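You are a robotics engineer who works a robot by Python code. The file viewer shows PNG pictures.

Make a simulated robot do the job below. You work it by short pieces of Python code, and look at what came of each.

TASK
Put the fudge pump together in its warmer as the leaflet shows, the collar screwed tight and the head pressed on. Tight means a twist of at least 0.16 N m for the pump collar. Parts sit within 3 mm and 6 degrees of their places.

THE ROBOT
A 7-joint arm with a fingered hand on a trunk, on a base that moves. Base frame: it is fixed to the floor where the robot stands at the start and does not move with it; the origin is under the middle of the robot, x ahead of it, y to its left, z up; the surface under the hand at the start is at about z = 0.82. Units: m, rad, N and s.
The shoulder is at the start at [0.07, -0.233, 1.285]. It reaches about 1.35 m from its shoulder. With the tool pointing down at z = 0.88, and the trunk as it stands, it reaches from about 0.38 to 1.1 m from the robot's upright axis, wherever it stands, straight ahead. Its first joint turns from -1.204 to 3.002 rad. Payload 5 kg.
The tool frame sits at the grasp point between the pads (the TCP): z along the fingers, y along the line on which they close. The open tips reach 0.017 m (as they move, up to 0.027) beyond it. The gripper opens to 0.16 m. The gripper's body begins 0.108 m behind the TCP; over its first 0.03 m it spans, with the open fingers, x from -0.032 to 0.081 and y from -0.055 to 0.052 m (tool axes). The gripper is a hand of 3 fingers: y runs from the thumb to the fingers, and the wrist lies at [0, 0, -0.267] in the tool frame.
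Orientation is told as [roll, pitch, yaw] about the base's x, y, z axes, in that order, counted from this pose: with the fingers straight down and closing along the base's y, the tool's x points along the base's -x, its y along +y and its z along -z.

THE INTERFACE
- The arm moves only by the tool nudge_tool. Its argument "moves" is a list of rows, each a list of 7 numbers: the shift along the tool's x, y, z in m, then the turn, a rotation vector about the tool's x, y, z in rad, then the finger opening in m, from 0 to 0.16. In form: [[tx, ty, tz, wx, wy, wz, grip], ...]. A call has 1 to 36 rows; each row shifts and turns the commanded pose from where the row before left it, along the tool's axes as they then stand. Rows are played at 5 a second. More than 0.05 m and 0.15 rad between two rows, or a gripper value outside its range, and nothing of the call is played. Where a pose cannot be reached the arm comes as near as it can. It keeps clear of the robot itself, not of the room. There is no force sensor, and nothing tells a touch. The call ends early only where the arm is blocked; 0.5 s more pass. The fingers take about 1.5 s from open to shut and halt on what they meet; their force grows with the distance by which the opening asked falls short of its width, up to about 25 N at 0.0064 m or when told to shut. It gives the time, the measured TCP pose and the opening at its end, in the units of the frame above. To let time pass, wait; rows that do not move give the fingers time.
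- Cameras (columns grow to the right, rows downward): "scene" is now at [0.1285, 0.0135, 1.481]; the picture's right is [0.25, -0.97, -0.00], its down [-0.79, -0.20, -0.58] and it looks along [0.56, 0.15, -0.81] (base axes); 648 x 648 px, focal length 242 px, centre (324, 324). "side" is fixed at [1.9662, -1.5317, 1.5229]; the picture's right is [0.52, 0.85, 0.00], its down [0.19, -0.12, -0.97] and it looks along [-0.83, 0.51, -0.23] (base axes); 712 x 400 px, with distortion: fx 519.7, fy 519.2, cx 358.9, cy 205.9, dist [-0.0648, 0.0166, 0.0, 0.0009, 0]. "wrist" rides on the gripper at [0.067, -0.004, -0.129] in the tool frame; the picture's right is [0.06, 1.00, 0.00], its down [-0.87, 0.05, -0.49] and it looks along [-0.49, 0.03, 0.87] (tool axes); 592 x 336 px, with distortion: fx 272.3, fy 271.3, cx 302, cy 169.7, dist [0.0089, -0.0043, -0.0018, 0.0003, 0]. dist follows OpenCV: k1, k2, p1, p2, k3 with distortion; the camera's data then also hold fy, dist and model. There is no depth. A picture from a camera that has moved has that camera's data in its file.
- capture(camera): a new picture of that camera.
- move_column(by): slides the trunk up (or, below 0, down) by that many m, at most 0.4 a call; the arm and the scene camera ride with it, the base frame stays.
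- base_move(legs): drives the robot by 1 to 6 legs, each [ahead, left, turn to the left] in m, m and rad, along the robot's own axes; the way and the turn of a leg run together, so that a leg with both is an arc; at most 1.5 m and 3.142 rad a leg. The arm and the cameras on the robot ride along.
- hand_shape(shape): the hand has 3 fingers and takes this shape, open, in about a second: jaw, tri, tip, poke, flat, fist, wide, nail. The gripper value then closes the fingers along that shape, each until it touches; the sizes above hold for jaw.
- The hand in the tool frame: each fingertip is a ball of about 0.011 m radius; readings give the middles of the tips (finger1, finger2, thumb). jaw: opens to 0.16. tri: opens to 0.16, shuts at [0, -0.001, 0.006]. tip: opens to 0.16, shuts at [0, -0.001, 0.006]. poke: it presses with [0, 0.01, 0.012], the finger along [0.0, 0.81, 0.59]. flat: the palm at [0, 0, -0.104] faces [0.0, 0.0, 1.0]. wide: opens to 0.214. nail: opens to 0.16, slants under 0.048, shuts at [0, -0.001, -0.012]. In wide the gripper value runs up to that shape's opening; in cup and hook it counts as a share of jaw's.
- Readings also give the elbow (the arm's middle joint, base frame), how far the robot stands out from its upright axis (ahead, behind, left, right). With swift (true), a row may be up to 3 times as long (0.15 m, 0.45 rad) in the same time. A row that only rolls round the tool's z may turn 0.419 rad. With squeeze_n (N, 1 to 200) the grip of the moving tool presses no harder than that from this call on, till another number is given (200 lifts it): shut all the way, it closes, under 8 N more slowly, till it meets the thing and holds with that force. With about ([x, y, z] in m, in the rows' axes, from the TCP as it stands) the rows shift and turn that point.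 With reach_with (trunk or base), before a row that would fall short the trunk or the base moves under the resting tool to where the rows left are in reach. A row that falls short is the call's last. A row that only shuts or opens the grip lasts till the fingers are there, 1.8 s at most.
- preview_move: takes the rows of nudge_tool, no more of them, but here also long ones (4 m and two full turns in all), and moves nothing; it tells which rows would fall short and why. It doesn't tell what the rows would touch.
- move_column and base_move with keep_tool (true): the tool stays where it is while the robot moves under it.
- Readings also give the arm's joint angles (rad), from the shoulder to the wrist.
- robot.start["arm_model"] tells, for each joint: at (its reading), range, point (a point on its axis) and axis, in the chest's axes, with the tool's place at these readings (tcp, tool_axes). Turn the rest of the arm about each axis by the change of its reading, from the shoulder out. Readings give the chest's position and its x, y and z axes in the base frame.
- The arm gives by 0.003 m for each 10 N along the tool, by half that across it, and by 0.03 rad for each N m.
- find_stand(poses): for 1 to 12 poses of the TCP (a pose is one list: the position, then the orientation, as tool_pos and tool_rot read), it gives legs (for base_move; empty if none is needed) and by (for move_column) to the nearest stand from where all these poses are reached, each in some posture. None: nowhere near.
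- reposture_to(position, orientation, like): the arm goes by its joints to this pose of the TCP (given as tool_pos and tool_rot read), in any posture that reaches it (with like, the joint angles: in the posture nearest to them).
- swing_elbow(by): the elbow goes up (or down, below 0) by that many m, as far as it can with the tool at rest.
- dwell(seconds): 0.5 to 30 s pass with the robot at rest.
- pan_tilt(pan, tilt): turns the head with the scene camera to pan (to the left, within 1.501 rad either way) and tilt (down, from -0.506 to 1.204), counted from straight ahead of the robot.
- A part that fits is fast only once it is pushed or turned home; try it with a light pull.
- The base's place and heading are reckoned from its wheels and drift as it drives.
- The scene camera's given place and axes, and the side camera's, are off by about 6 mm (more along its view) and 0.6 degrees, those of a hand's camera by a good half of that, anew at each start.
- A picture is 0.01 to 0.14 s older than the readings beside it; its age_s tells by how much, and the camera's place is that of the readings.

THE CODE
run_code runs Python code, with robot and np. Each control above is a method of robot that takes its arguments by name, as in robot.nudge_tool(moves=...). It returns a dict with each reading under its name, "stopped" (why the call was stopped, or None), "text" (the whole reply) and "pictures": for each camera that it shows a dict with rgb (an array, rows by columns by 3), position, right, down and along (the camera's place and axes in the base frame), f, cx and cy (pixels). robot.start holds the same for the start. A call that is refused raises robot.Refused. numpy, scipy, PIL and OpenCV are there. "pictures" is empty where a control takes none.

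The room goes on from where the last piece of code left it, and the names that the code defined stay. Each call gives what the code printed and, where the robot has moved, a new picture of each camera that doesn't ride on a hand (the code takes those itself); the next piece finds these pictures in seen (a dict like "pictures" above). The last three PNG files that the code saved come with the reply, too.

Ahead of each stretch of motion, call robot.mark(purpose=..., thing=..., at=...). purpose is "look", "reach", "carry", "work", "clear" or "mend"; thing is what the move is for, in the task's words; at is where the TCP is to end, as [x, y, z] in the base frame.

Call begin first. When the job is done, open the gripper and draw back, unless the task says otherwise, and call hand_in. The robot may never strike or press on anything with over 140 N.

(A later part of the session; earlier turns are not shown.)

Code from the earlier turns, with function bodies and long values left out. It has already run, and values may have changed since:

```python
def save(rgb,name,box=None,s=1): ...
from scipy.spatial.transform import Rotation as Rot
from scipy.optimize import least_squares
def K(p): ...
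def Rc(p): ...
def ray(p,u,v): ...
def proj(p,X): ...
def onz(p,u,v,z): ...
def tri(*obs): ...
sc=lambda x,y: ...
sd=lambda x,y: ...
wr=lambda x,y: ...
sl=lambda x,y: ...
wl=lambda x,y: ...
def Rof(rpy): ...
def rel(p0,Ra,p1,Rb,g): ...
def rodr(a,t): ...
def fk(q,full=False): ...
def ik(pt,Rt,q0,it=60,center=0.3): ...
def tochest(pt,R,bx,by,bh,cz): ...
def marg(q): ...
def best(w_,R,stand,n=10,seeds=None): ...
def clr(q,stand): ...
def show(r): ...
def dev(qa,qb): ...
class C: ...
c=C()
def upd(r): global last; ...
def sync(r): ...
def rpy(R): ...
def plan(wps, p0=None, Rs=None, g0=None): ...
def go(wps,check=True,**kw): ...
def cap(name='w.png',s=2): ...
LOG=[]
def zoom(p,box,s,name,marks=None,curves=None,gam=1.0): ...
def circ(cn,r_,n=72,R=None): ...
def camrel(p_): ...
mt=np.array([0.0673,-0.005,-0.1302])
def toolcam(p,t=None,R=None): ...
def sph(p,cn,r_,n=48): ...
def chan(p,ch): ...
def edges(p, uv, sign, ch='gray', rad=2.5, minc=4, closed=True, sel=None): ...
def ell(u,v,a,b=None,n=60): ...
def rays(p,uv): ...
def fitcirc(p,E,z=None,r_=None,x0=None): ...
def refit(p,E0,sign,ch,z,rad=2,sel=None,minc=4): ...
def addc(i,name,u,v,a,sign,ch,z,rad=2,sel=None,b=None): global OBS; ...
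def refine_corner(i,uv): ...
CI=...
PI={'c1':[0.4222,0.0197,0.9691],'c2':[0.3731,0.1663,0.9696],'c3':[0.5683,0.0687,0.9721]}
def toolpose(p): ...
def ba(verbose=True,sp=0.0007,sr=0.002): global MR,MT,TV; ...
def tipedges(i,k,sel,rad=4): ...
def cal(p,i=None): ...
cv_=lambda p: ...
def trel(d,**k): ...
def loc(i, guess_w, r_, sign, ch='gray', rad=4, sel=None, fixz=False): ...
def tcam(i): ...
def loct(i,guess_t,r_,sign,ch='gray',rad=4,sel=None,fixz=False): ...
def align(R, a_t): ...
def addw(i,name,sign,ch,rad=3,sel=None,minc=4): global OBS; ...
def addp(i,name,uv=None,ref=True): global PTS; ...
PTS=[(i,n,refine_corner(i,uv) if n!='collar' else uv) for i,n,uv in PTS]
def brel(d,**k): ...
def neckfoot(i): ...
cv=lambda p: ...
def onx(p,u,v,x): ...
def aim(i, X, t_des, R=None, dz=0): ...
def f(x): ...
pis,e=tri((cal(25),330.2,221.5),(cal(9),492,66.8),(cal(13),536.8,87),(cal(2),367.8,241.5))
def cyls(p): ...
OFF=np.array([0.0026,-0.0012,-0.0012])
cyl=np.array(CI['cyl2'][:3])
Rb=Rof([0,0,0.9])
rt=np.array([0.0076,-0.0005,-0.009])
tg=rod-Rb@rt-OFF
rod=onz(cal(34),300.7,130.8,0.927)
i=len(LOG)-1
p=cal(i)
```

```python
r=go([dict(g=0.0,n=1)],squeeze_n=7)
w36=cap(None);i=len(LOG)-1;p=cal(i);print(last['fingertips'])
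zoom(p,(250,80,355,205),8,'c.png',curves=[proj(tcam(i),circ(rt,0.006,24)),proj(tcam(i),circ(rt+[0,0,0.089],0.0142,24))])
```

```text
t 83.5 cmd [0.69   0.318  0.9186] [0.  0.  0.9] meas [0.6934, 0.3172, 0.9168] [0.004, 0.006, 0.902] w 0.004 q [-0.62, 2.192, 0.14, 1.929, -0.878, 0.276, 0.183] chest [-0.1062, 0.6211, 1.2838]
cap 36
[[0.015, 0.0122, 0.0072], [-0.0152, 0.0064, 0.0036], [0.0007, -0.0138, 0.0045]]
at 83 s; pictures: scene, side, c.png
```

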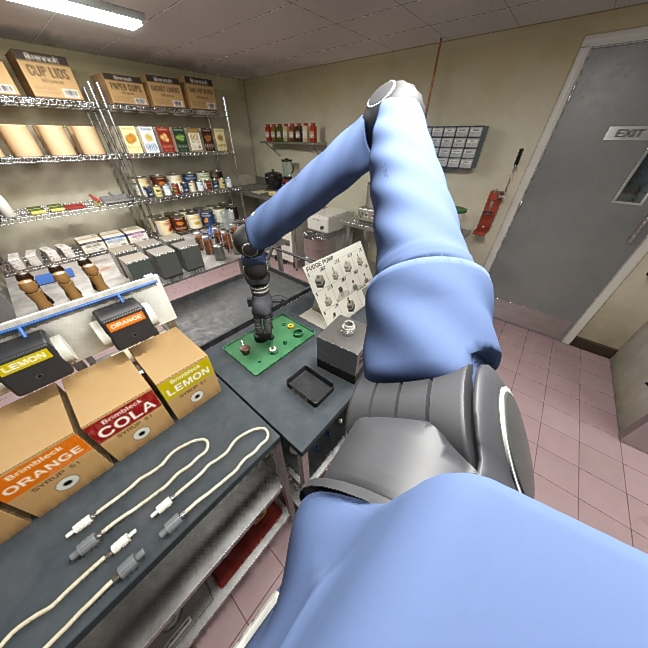

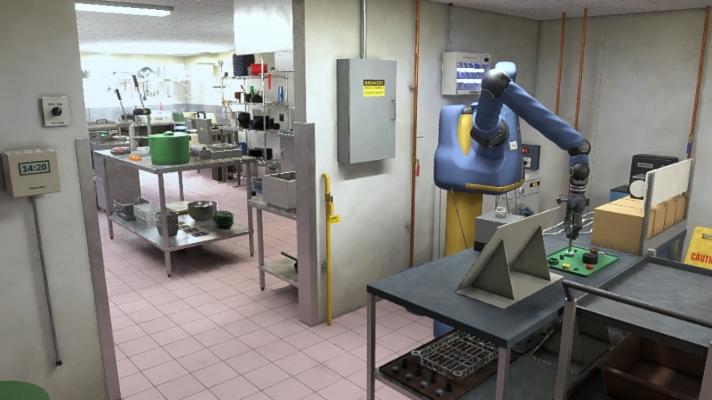

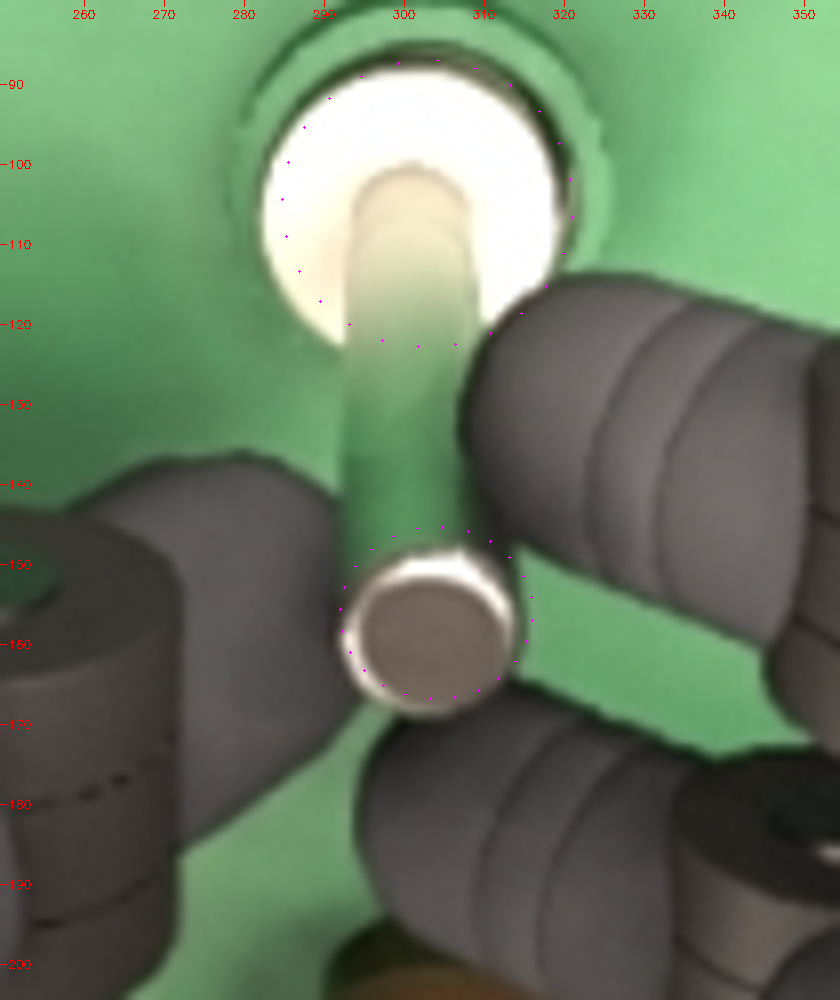

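```python
robot.mark(purpose='carry',thing='plunger',at=[0.475,0.125,1.062])
r=go([brel((0,0,0.012),v=0.004),brel((0,0,0.035),v=0.012)])
w37=cap(None);i=len(LOG)-1;p=cal(i);print(last['fingertips'])
zoom(p,(250,70,355,205),8,'c.png',curves=[proj(tcam(i),circ(rt,0.006,24)),proj(tcam(i),circ(rt+[0,0,0.089],0.0142,24))])
```

```text
t 85.0 cmd [0.69   0.318  0.9536] [0.  0.  0.9] meas [0.6945, 0.3175, 0.9521] [0.002, 0.006, 0.902] w 0.0019 q [-0.555, 2.203, 0.131, 1.936, -0.915, 0.316, 0.18] chest [-0.1064, 0.6212, 1.2838]
cap 37
[[0.015, 0.0122, 0.0072], [-0.0153, 0.0043, 0.0041], [0.0007, -0.0138, 0.0045]]
at 85 s; pictures: scene, side, c.png
```

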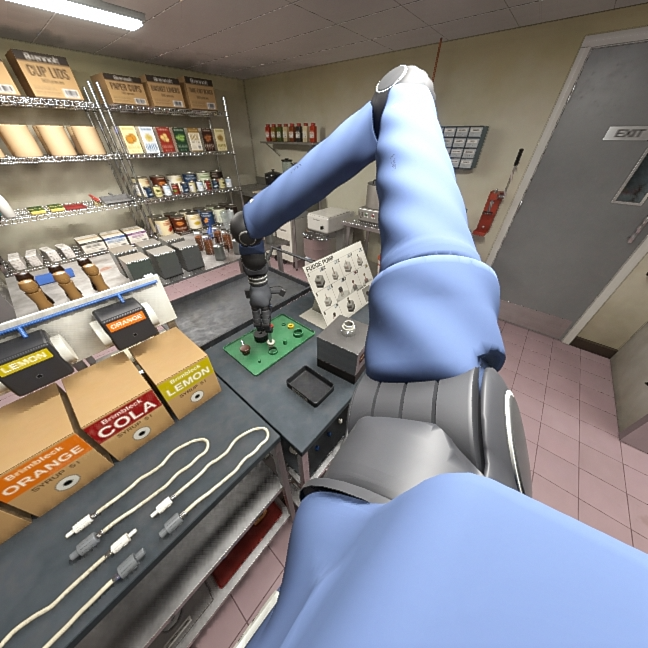

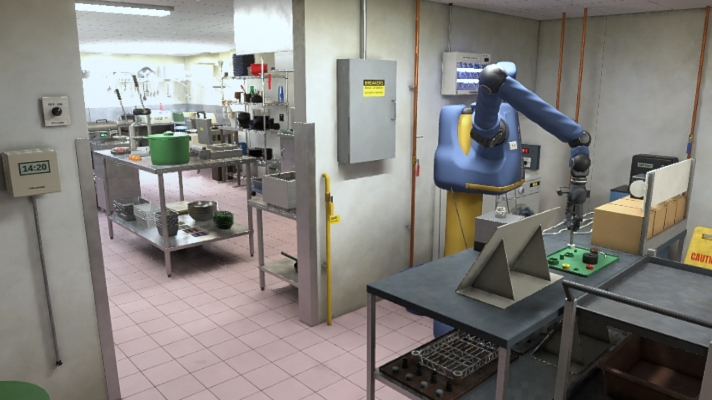

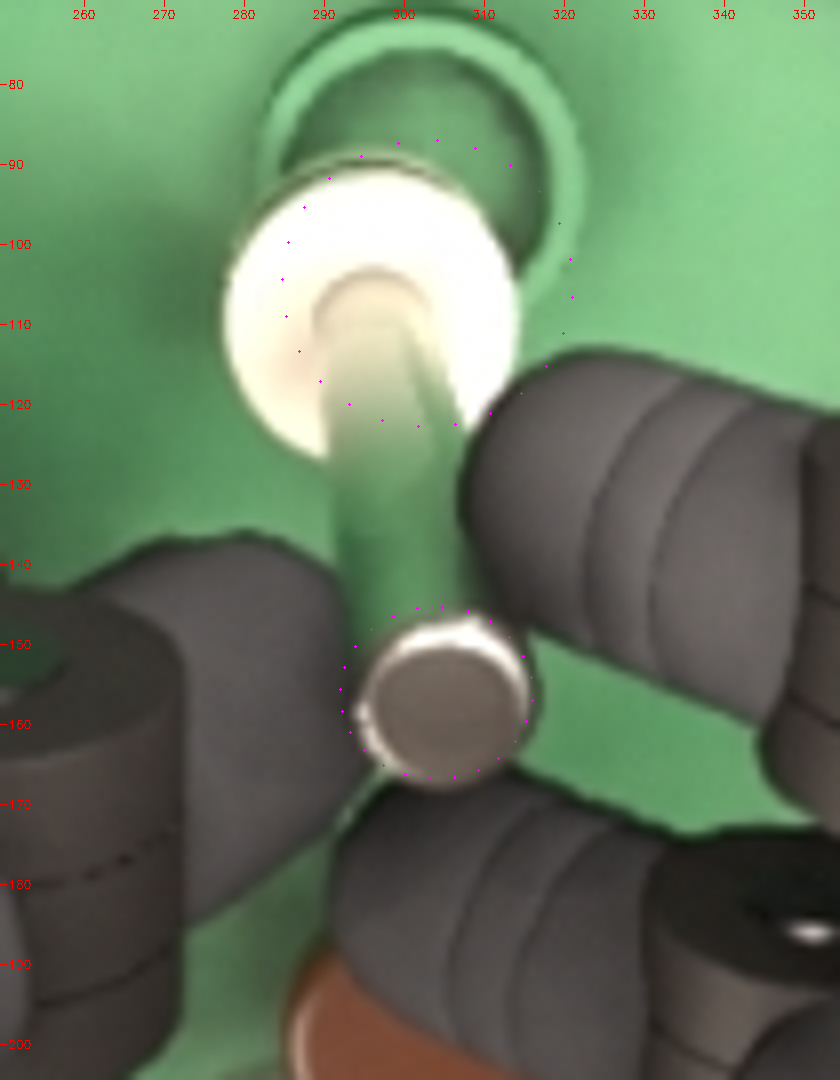

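```python
def plunger(i,gp,gr,zr=-0.0095):
    E1,c1=loct(i,(gp[0],gp[1],zr+0.0888),0.0146,-1,'b',rad=4,sel=lambda q:q[1]<120,fixz=True)
    p=tcam(i);cc=np.array([gr[0],gr[1],zr-0.0005,0.0045])
    for k in range(3):
        E2=edges(p,proj(p,circ(cc[:3],cc[3],40)),1,'gray',2.5,8);cc,sd_=fitcirc(p,E2,z=cc[2],x0=cc[:3])
    print('rod top',cc,sd_,len(E2))
    return E1,E2,c1[:3],cc[:3]
tc=tcam(37)
E1,E2,pt_,rt_=plunger(37,onz(tc,296,109,0.0793),onz(tc,305,158,-0.010))
ax=(pt_-rt_)/np.linalg.norm(pt_-rt_);print(ax)
zoom(LOG[37],(260,80,335,175),9,'c.png',curves=[E1,E2])
Rn=align(Rof([0,0,0.9]),ax);print(rpy(Rn))
pf=pt_+ax*0.014
tg=cyl-Rn@pf+[0,0,0.018]-OFF
r=go([brel((-0.01,-0.01,0.06),v=0.02),dict(p=(0.62,0.25,1.115),R=Rn,v=0.03),dict(p=tg+[0.03,0.025,0.012],v=0.03),dict(p=tg+[0.008,0.006,0.004],n=2),dict(p=tg,n=2),dict(n=1)])
w38=cap('a.png');i=len(LOG)-1;p=cal(i);print(last['fingertips'])
zoom(p,(260,70,345,175),9,'b.png',curves=[proj(tcam(i),circ(pt_,0.0146,40)),proj(p,circ(cyl,0.0143,40))])
```

```text
tool [ 0.004  -0.0057  0.0793  0.0145] sd 0.19 50
rod top [ 0.0071  0.0001 -0.01    0.0044] 0.05357332463168402 27
[-0.0346 -0.0643  0.9973]
[0.0644 0.0346 0.9011]
t 89.0 cmd [0.4714 0.1261 1.1215] [0.0644 0.0346 0.9011] meas [0.4732, 0.1253, 1.1195] [0.066, 0.038, 0.905] w 0.0021 q [0.408, 2.278, -0.576, 2.178, -1.183, 0.532, -0.175] chest [-0.109, 0.6185, 1.2846]
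cap 38
[[0.0143, 0.0106, 0.007], [-0.0153, 0.0043, 0.0041], [0.0007, -0.0138, 0.0045]]
at 89 s; pictures: scene, side, c.png, a.png, b.png
```

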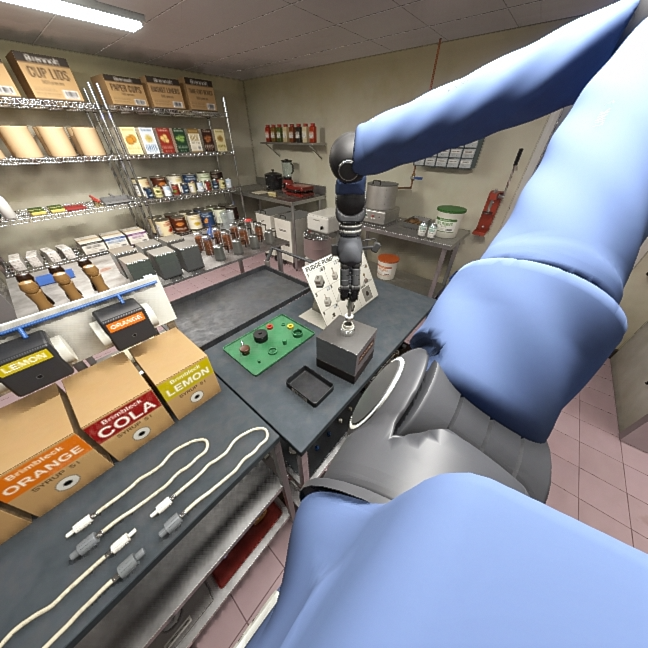

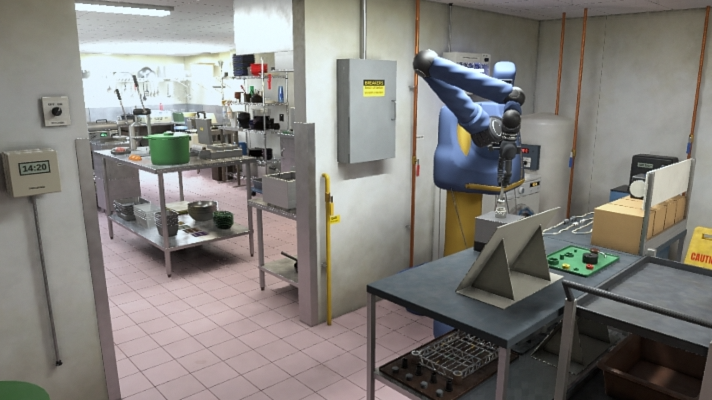

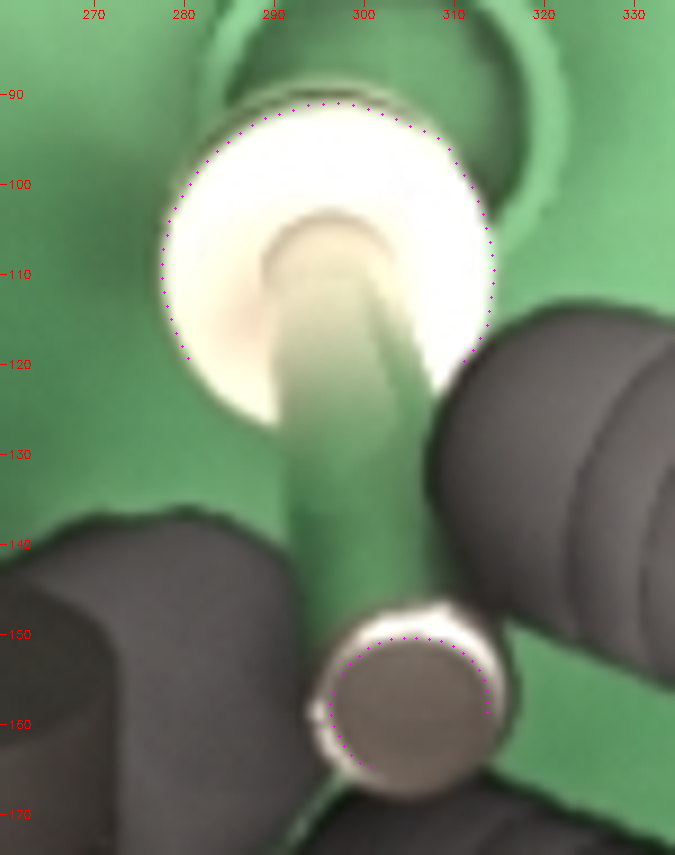

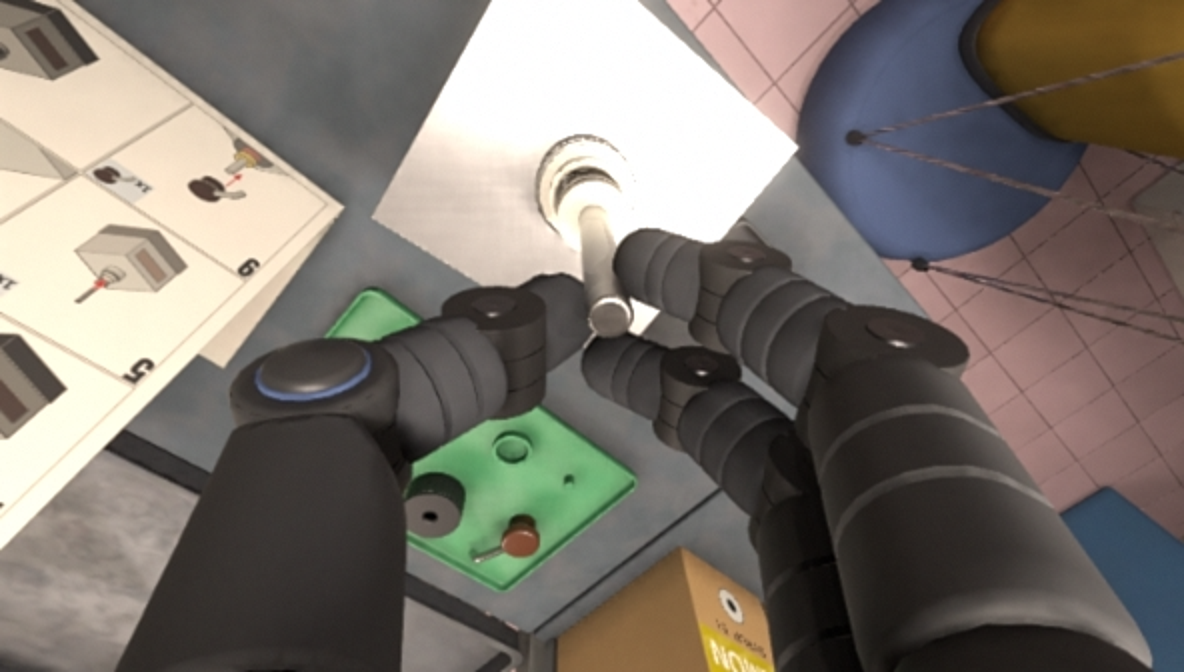

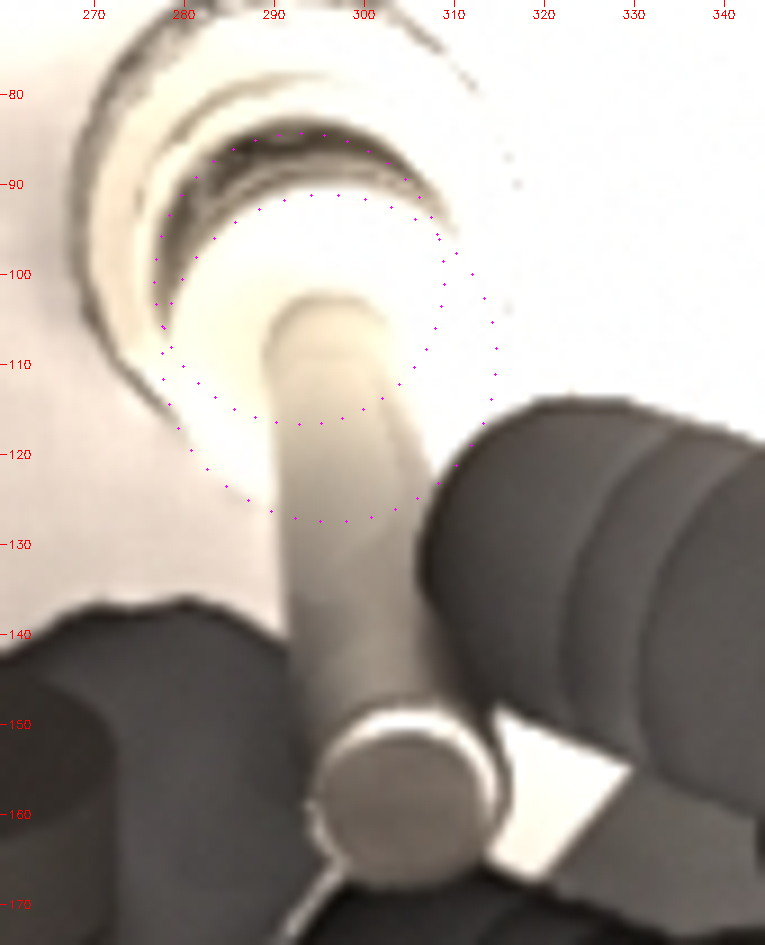

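```python
def fit_arc(p,cc,sign,ch,sel,rad=2,R=None,minc=6,n=90):
    # known z and radius; R: tilt of the circle's plane
    cc=np.array(cc,float);Rm=np.eye(3) if R is None else R
    for k in range(3):
        E=edges(p,proj(p,circ(cc[:3],cc[3],n,Rm)),sign,ch,rad if k==0 else 1.2,minc,sel=sel)
        D=rays(p,E)@Rc(p).T;o=np.array(p['position']);nz=Rm[:,2]
        def f(x):
            cn=np.array([x[0],x[1],cc[2]]);X=o+D*(((cn-o)@nz)/(D@nz))[:,None];return (np.linalg.norm(X-cn,axis=1)-cc[3])*1000
        s=least_squares(f,cc[:2],loss='soft_l1',f_scale=0.2,x_scale=0.001);cc[:2]=s.x
    return E,cc,round(float(np.std(s.fun)),2)
def rotz_to(a):
    v=np.cross([0,0,1.],a);return Rot.from_rotvec(v/np.linalg.norm(v)*np.arcsin(np.linalg.norm(v))).as_matrix()
Rp=rotz_to(ax)
# reference: the rod's foot arc and the piston's rim in view 37
for i in (37,38):
    tc=tcam(i)
    Ea,ca,s1_=fit_arc(tc,np.r_[pt_,0.0146],-1,'b',lambda q:q[1]<100 and q[0]<306,R=Rp)
    Eb_,cb_,s2_=fit_arc(tc,np.r_[pt_,0.0060],1,'b',lambda q:q[1]<108,R=Rp)
    Ec,cc_,s3_=fit_arc(tc,np.r_[rt_,0.0044],1,'gray',None,R=Rp,n=40)
    print(i,ca,s1_,len(Ea),cb_,s2_,len(Eb_),cc_,s3_,len(Ec))
p=cal(38)
Ed,cd,s4_=fit_arc(p,np.r_[cyl,0.0143],1,'b',lambda q:q[1]<100 and q[0]<307);print(cd,s4_,len(Ed),cyl)
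addp(38,'c3');addp(38,'c2');print(onz(p,*PTS[-2][2],PI['c3'][2]),onz(p,*PTS[-1][2],PI['c2'][2]))
zoom(p,(265,70,330,130),14,'b.png',curves=[Ea,Eb_,Ed],gam=2)
```

```text
37 [ 0.0039 -0.0054  0.0793  0.0146] 0.1 21 [ 0.0037 -0.0056  0.0793  0.006 ] 0.11 36 [ 0.007   0.0001 -0.01    0.0044] 0.07 28
38 [ 0.0048 -0.0053  0.0793  0.0146] 0.06 22 [ 0.0045 -0.0057  0.0793  0.006 ] 0.1 40 [ 0.0067 -0.0003 -0.01    0.0044] 0.06 25
[0.4693 0.1182 1.009  0.0143] 0.16 37 [0.4703 0.1193 1.009 ]
[0.568  0.0705 0.9692] [0.3706 0.1684 0.9676]
at 89 s; pictures: b.png
```

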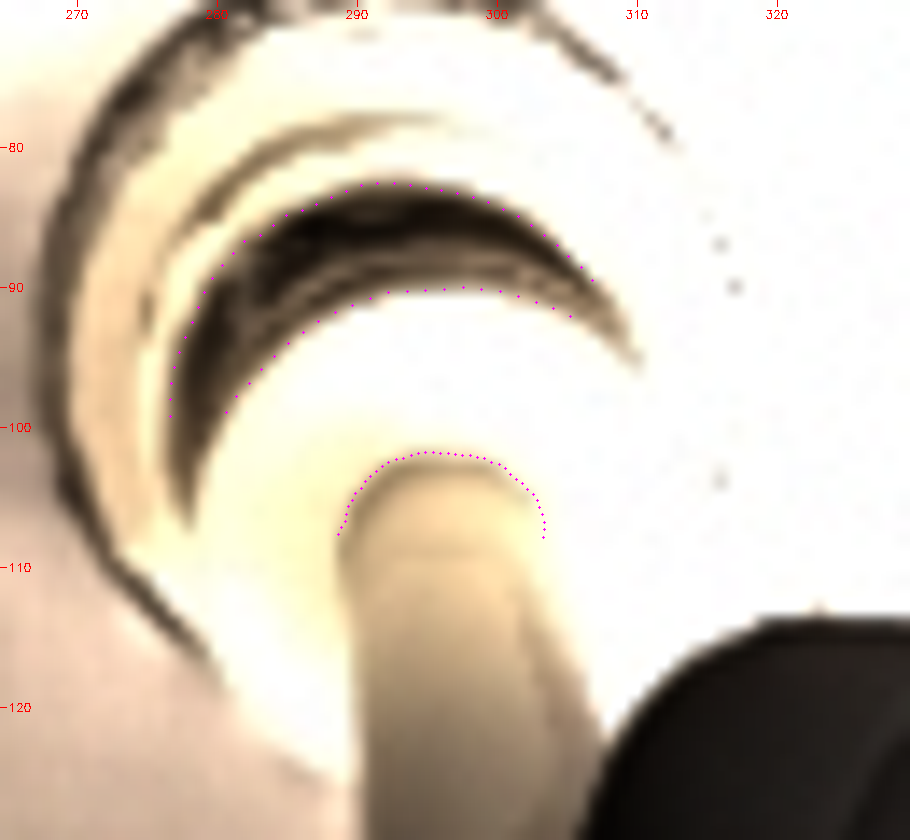

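```python
pt_=np.array([0.0047,-0.0055,0.0793]);rt_=np.array([0.0067,-0.0003,-0.010])
ax=(pt_-rt_)/np.linalg.norm(pt_-rt_);pf=pt_+ax*0.0135;Rp=rotz_to(ax)
p=cal(38);print('bore-foot',cd[:3]-(p['tp']+p['tR']@pf),'axis',p['tR']@ax)
Rn=align(Rof([0,0,0.9]),ax)
Rn=Rot.from_rotvec([-0.002,-0.003,0]).as_matrix()@Rn
r=go([dict(p=aim(38,cd[:3],pf,Rn,dz=0.0035),R=Rn,n=4),dict(n=1)])
def meas_pl(name='b.png'):
    global pt_,rt_,ax,pf,cd
    cap(None);i=len(LOG)-1;p=cal(i);tc=tcam(i)
    Eb_,cb_,s2_=fit_arc(tc,np.r_[pt_,0.0060],1,'b',lambda q:q[1]<108,R=Rp)
    Ec,cc_,s3_=fit_arc(tc,np.r_[rt_,0.0044],1,'gray',None,R=Rp,n=40)
    print('piston',cb_,s2_,len(Eb_),'rod',cc_,s3_,len(Ec))
    pt_=cb_[:3]+[0.0001,0.0002,0];rt_=cc_[:3];ax=(pt_-rt_)/np.linalg.norm(pt_-rt_);pf=pt_+ax*0.0135
    print('map bore-foot',cyl-(p['tp']+p['tR']@pf),'axis',p['tR']@ax)
    zoom(p,(265,70,330,130),14,name,curves=[Eb_,proj(p,circ(cyl,0.0143,40)),proj(tc,circ(pf,0.0142,60,Rp))],gam=2)
    zoom(p,(265,70,330,130),14,'c.png',gam=2)
    return i
i=meas_pl()
```

```text
bore-foot [ 0.001  -0.001  -0.0178] axis [-0.0139 -0.0062 -0.9999]
t 90.3 cmd [0.471  0.1248 1.1073] [0.0546 0.0221 0.9006] meas [0.4754, 0.1243, 1.1088] [0.057, 0.03, 0.898] w 0.0021 q [0.419, 2.262, -0.597, 2.187, -1.169, 0.503, -0.159] chest [-0.1087, 0.6184, 1.2846]
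cap 39
piston [ 0.0042 -0.0055  0.0793  0.006 ] 0.09 38 rod [ 0.0067 -0.0003 -0.01    0.0044] 0.07 25
map bore-foot [ 0.0001  0.0004 -0.0062] axis [-0.0033 -0.0008 -1.    ]
at 90 s; pictures: scene, side, b.png, c.png
```

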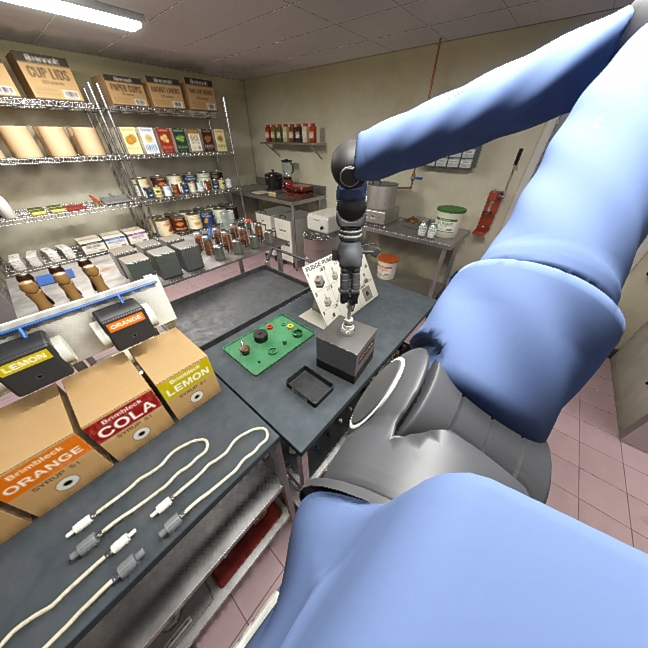

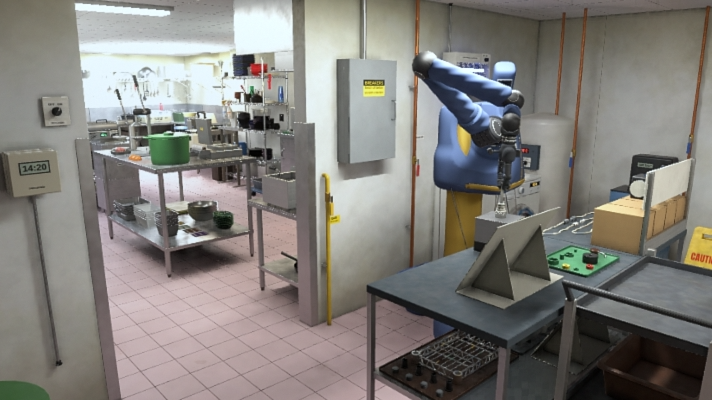

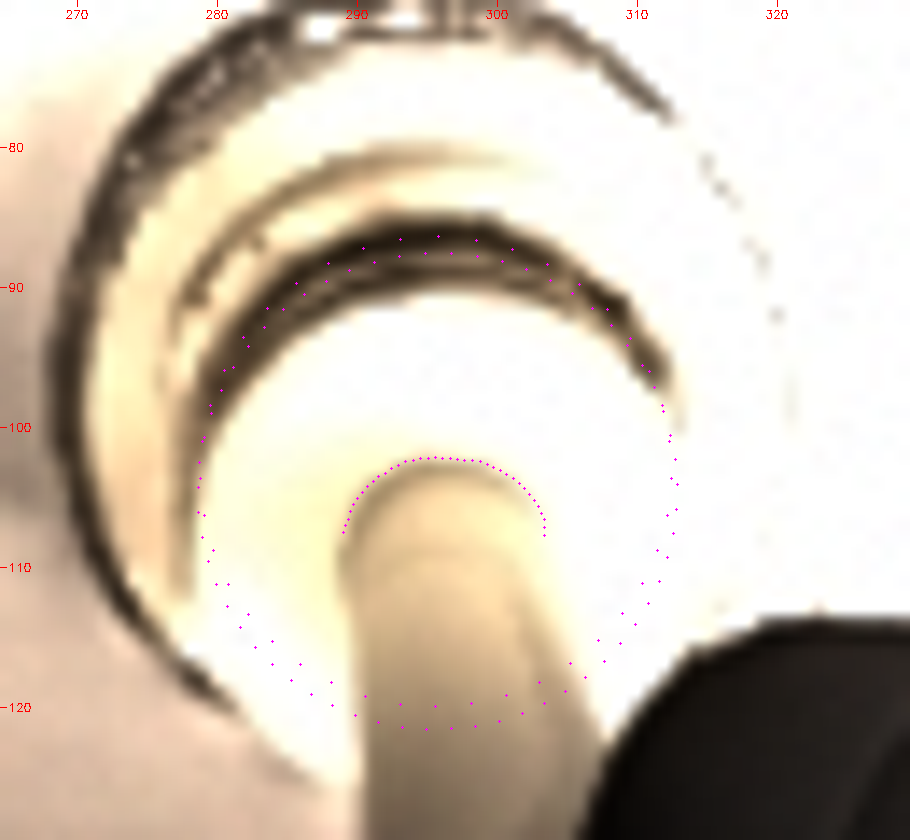

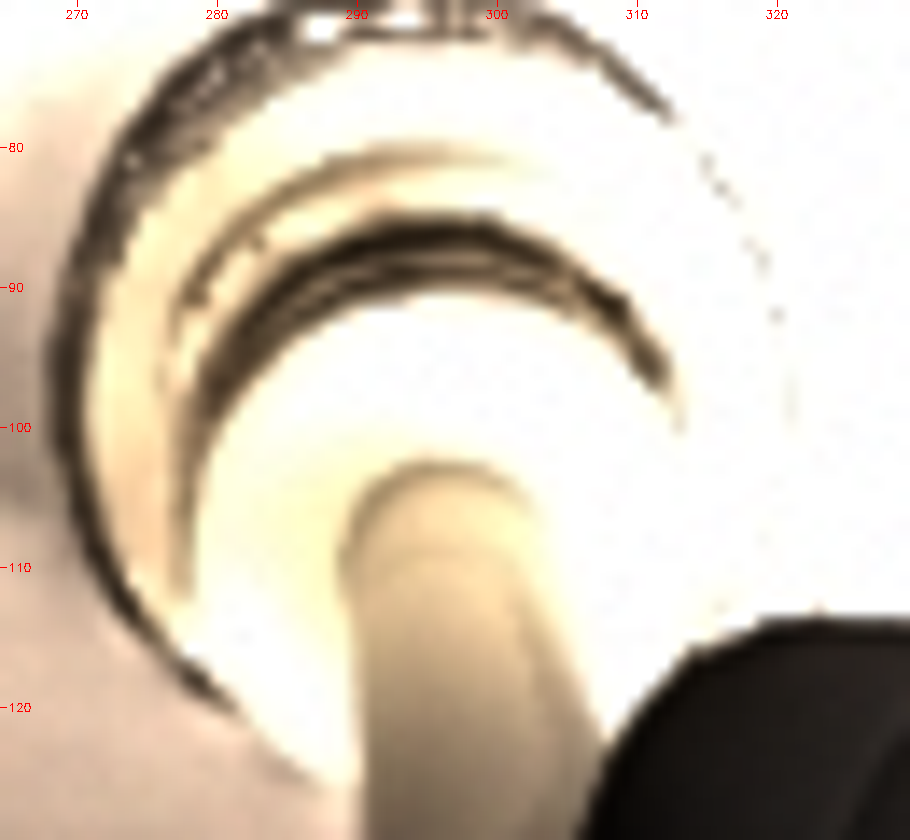

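```python
r=go([brel((0,0,-0.018),n=7),dict(n=1)])
i=meas_pl();print(last['fingertips'])
zoom(LOG[i],(260,70,345,175),9,'a.png')
```

```text
t 91.9 cmd [0.471  0.1248 1.0893] [0.0546 0.0221 0.9006] meas [0.4747, 0.1249, 1.0873] [0.057, 0.03, 0.898] w 0.0021 q [0.419, 2.241, -0.623, 2.197, -1.155, 0.468, -0.148] chest [-0.1088, 0.6183, 1.2846]
cap 40
piston [ 0.0038 -0.0057  0.0793  0.006 ] 0.05 36 rod [ 0.0069 -0.0003 -0.01    0.0044] 0.08 25
map bore-foot [0.0004 0.0002 0.0147] axis [ 0.0031  0.0035 -1.    ]
[[0.0143, 0.0106, 0.007], [-0.0153, 0.0043, 0.0041], [0.0007, -0.0138, 0.0045]]
at 92 s; pictures: scene, side, b.png, c.png, a.png
```

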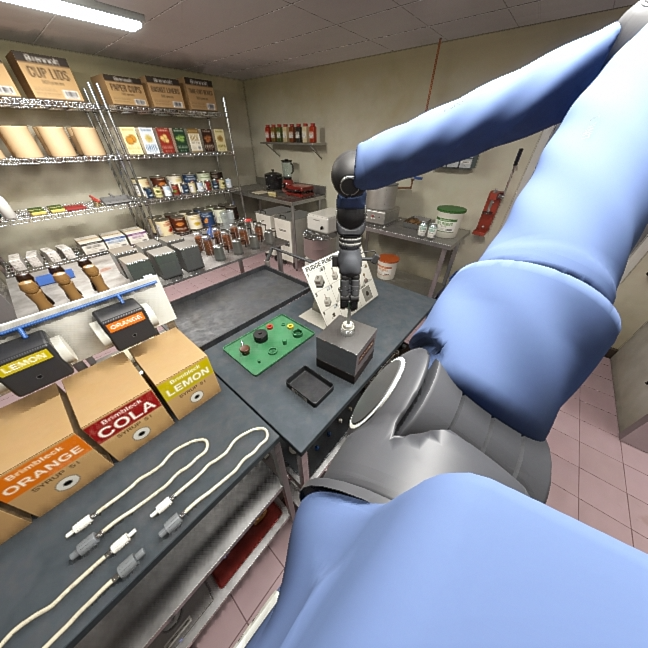

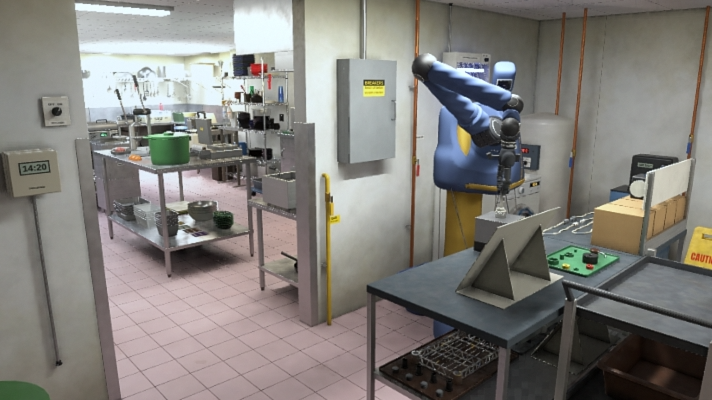

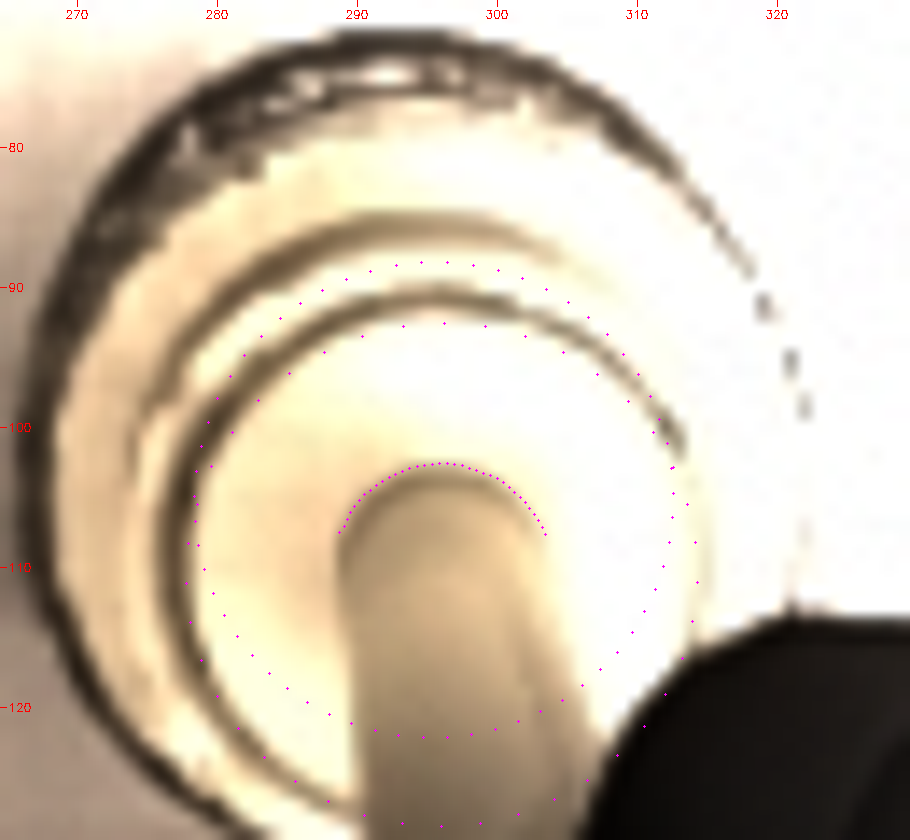

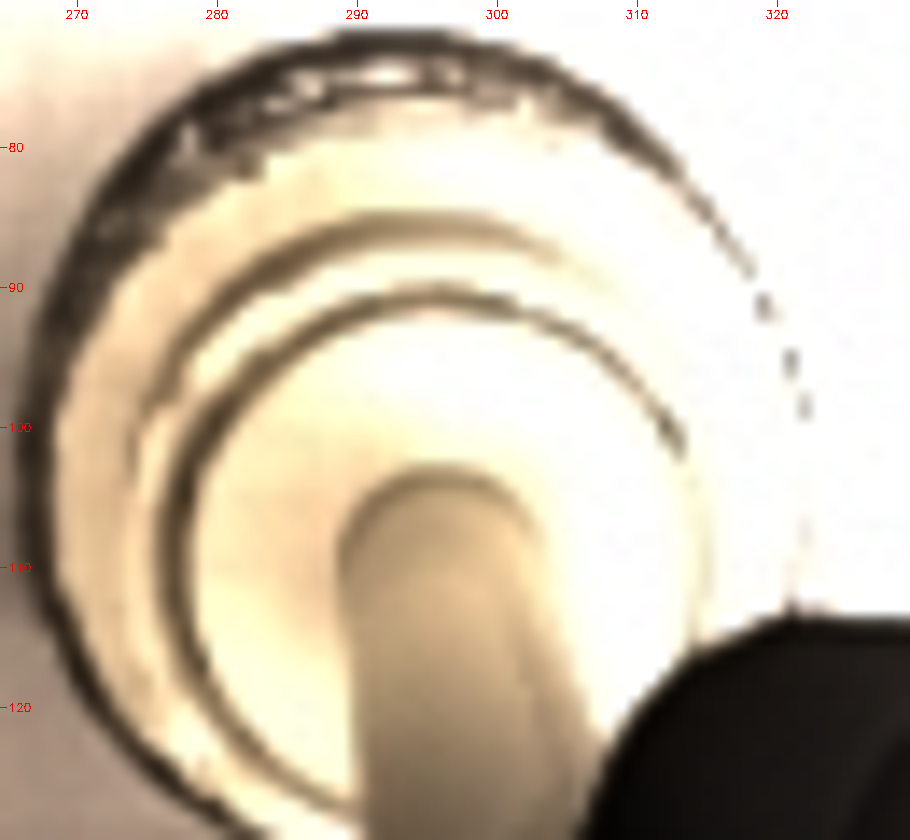

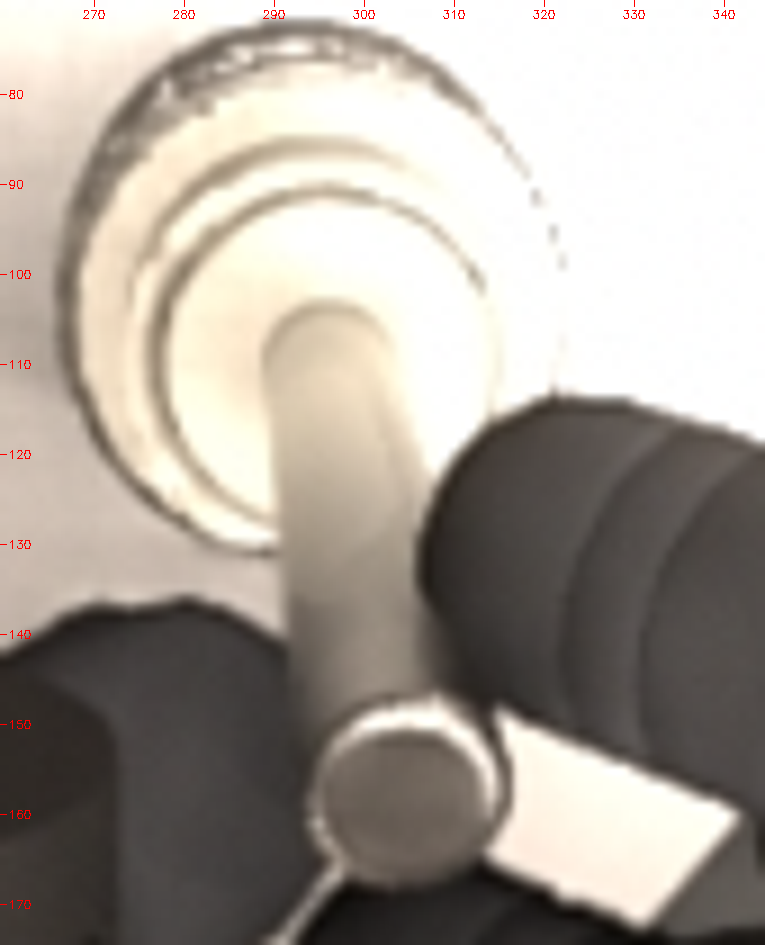

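```python
p=cal(32)
zoom(p,(280,105,340,170),12,'c.png',curves=[proj(p,circ((cyl[0],cyl[1],z),0.0128,40)) for z in (0.968,)]+[proj(p,circ(cyl,0.0143,40))])
r=go([brel((0,0,-0.025),n=6),dict(n=1)])
cap(None);i=len(LOG)-1
zoom(LOG[i],(260,80,345,185),9,'a.png');print(last['fingertips'])
```

```text
t 93.4 cmd [0.471  0.1248 1.0643] [0.0546 0.0221 0.9006] meas [0.4741, 0.1238, 1.0657] [0.057, 0.03, 0.898] w 0.0019 q [0.415, 2.215, -0.653, 2.201, -1.14, 0.428, -0.143] chest [-0.1089, 0.6184, 1.2847]
cap 41
[[0.0143, 0.0106, 0.007], [-0.0153, 0.0043, 0.0041], [0.0007, -0.0138, 0.0045]]
at 93 s; pictures: scene, side, c.png, a.png
```

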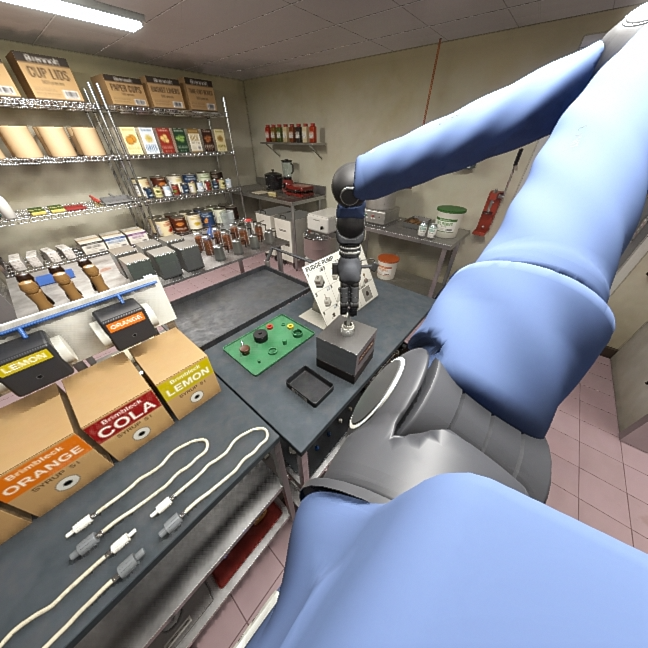

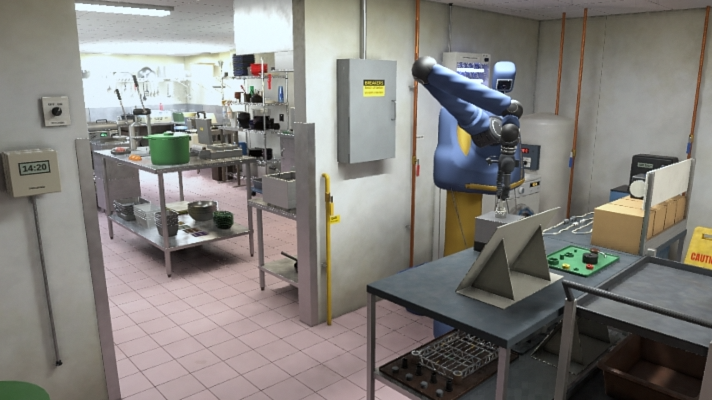

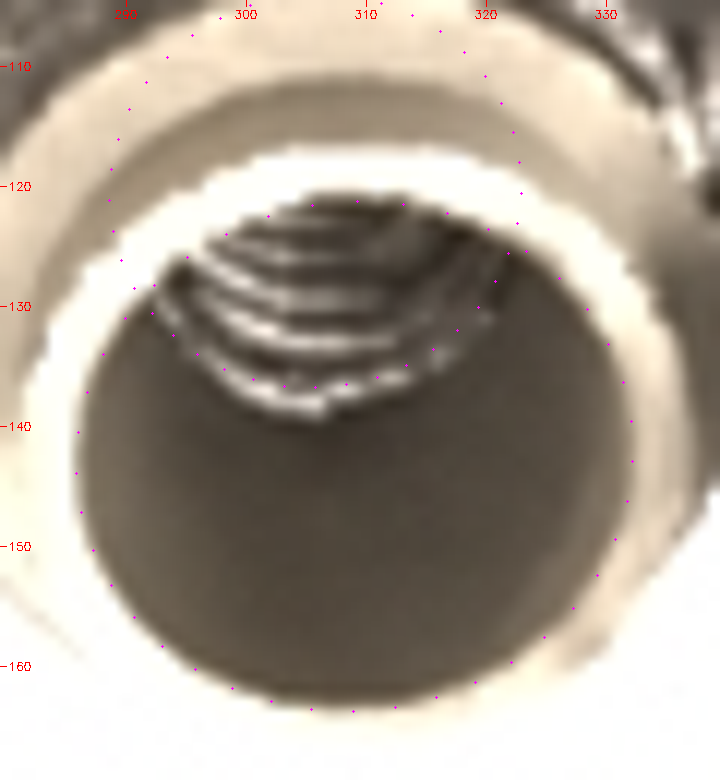

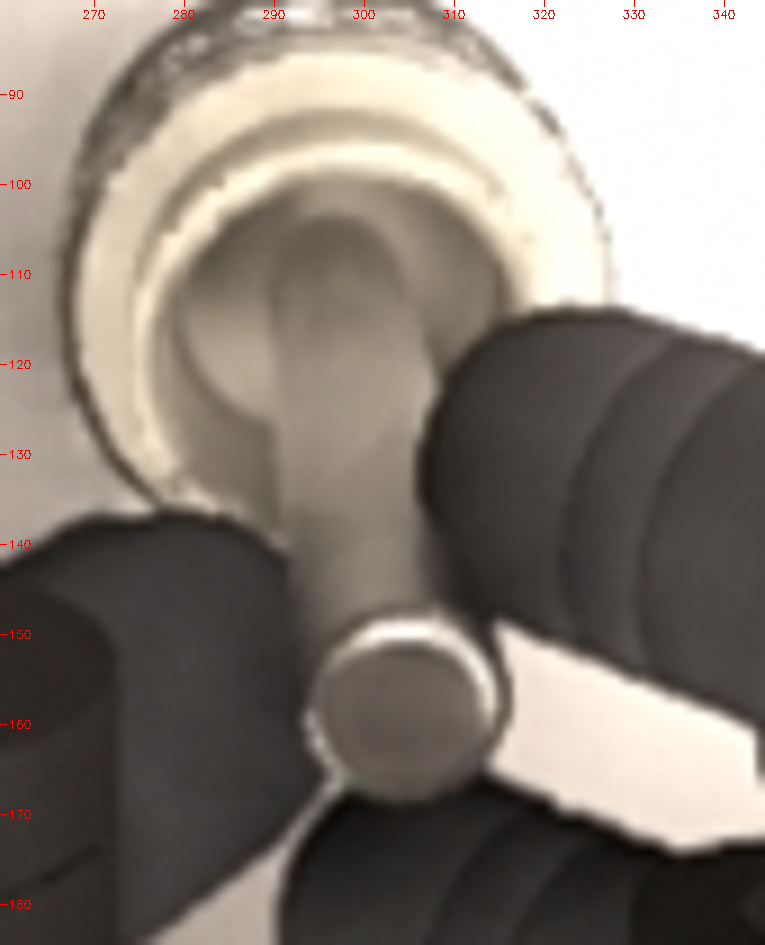

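```python
robot.mark(purpose='clear',thing='plunger',at=[0.475,0.125,1.11])
r=go([dict(g=0.035,n=1)])
w42=cap(None);i42=len(LOG)-1
r=go([brel((0,0,0.025),n=2),dict(p=c.p+[0.006,0.004,0.048],R=Rof([0,0,1.15]),g=0.06,n=2)])
w43=cap('a.png');i43=len(LOG)-1
zoom(LOG[i42],(260,80,345,185),9,'b.png',curves=[proj(cal(i42),circ((cyl[0],cyl[1],1.074),0.0057,24)),proj(cal(i42),circ(cyl,0.0146,40))])
zoom(LOG[i43],(260,50,345,155),9,'c.png',curves=[proj(cal(i43),circ((cyl[0],cyl[1],1.074),0.0057,24)),proj(cal(i43),circ(cyl,0.0146,40))])
```

```text
t 94.8 cmd [0.471  0.1248 1.0643] [0.0546 0.0221 0.9006] meas [0.4739, 0.1241, 1.0641] [0.057, 0.03, 0.898] w 0.035 q [0.417, 2.213, -0.654, 2.203, -1.138, 0.426, -0.141] chest [-0.1089, 0.6184, 1.2846]
cap 42
t 96.0 cmd [0.477  0.1288 1.1123] [0.   0.   1.15] meas [0.4767, 0.1298, 1.1111] [0.001, 0.007, 1.153] w 0.0598 q [0.442, 2.281, -0.604, 2.222, -1.134, 0.456, -0.38] chest [-0.1094, 0.6188, 1.2846]
cap 43
at 96 s; pictures: scene, side, a.png, b.png, c.png
```

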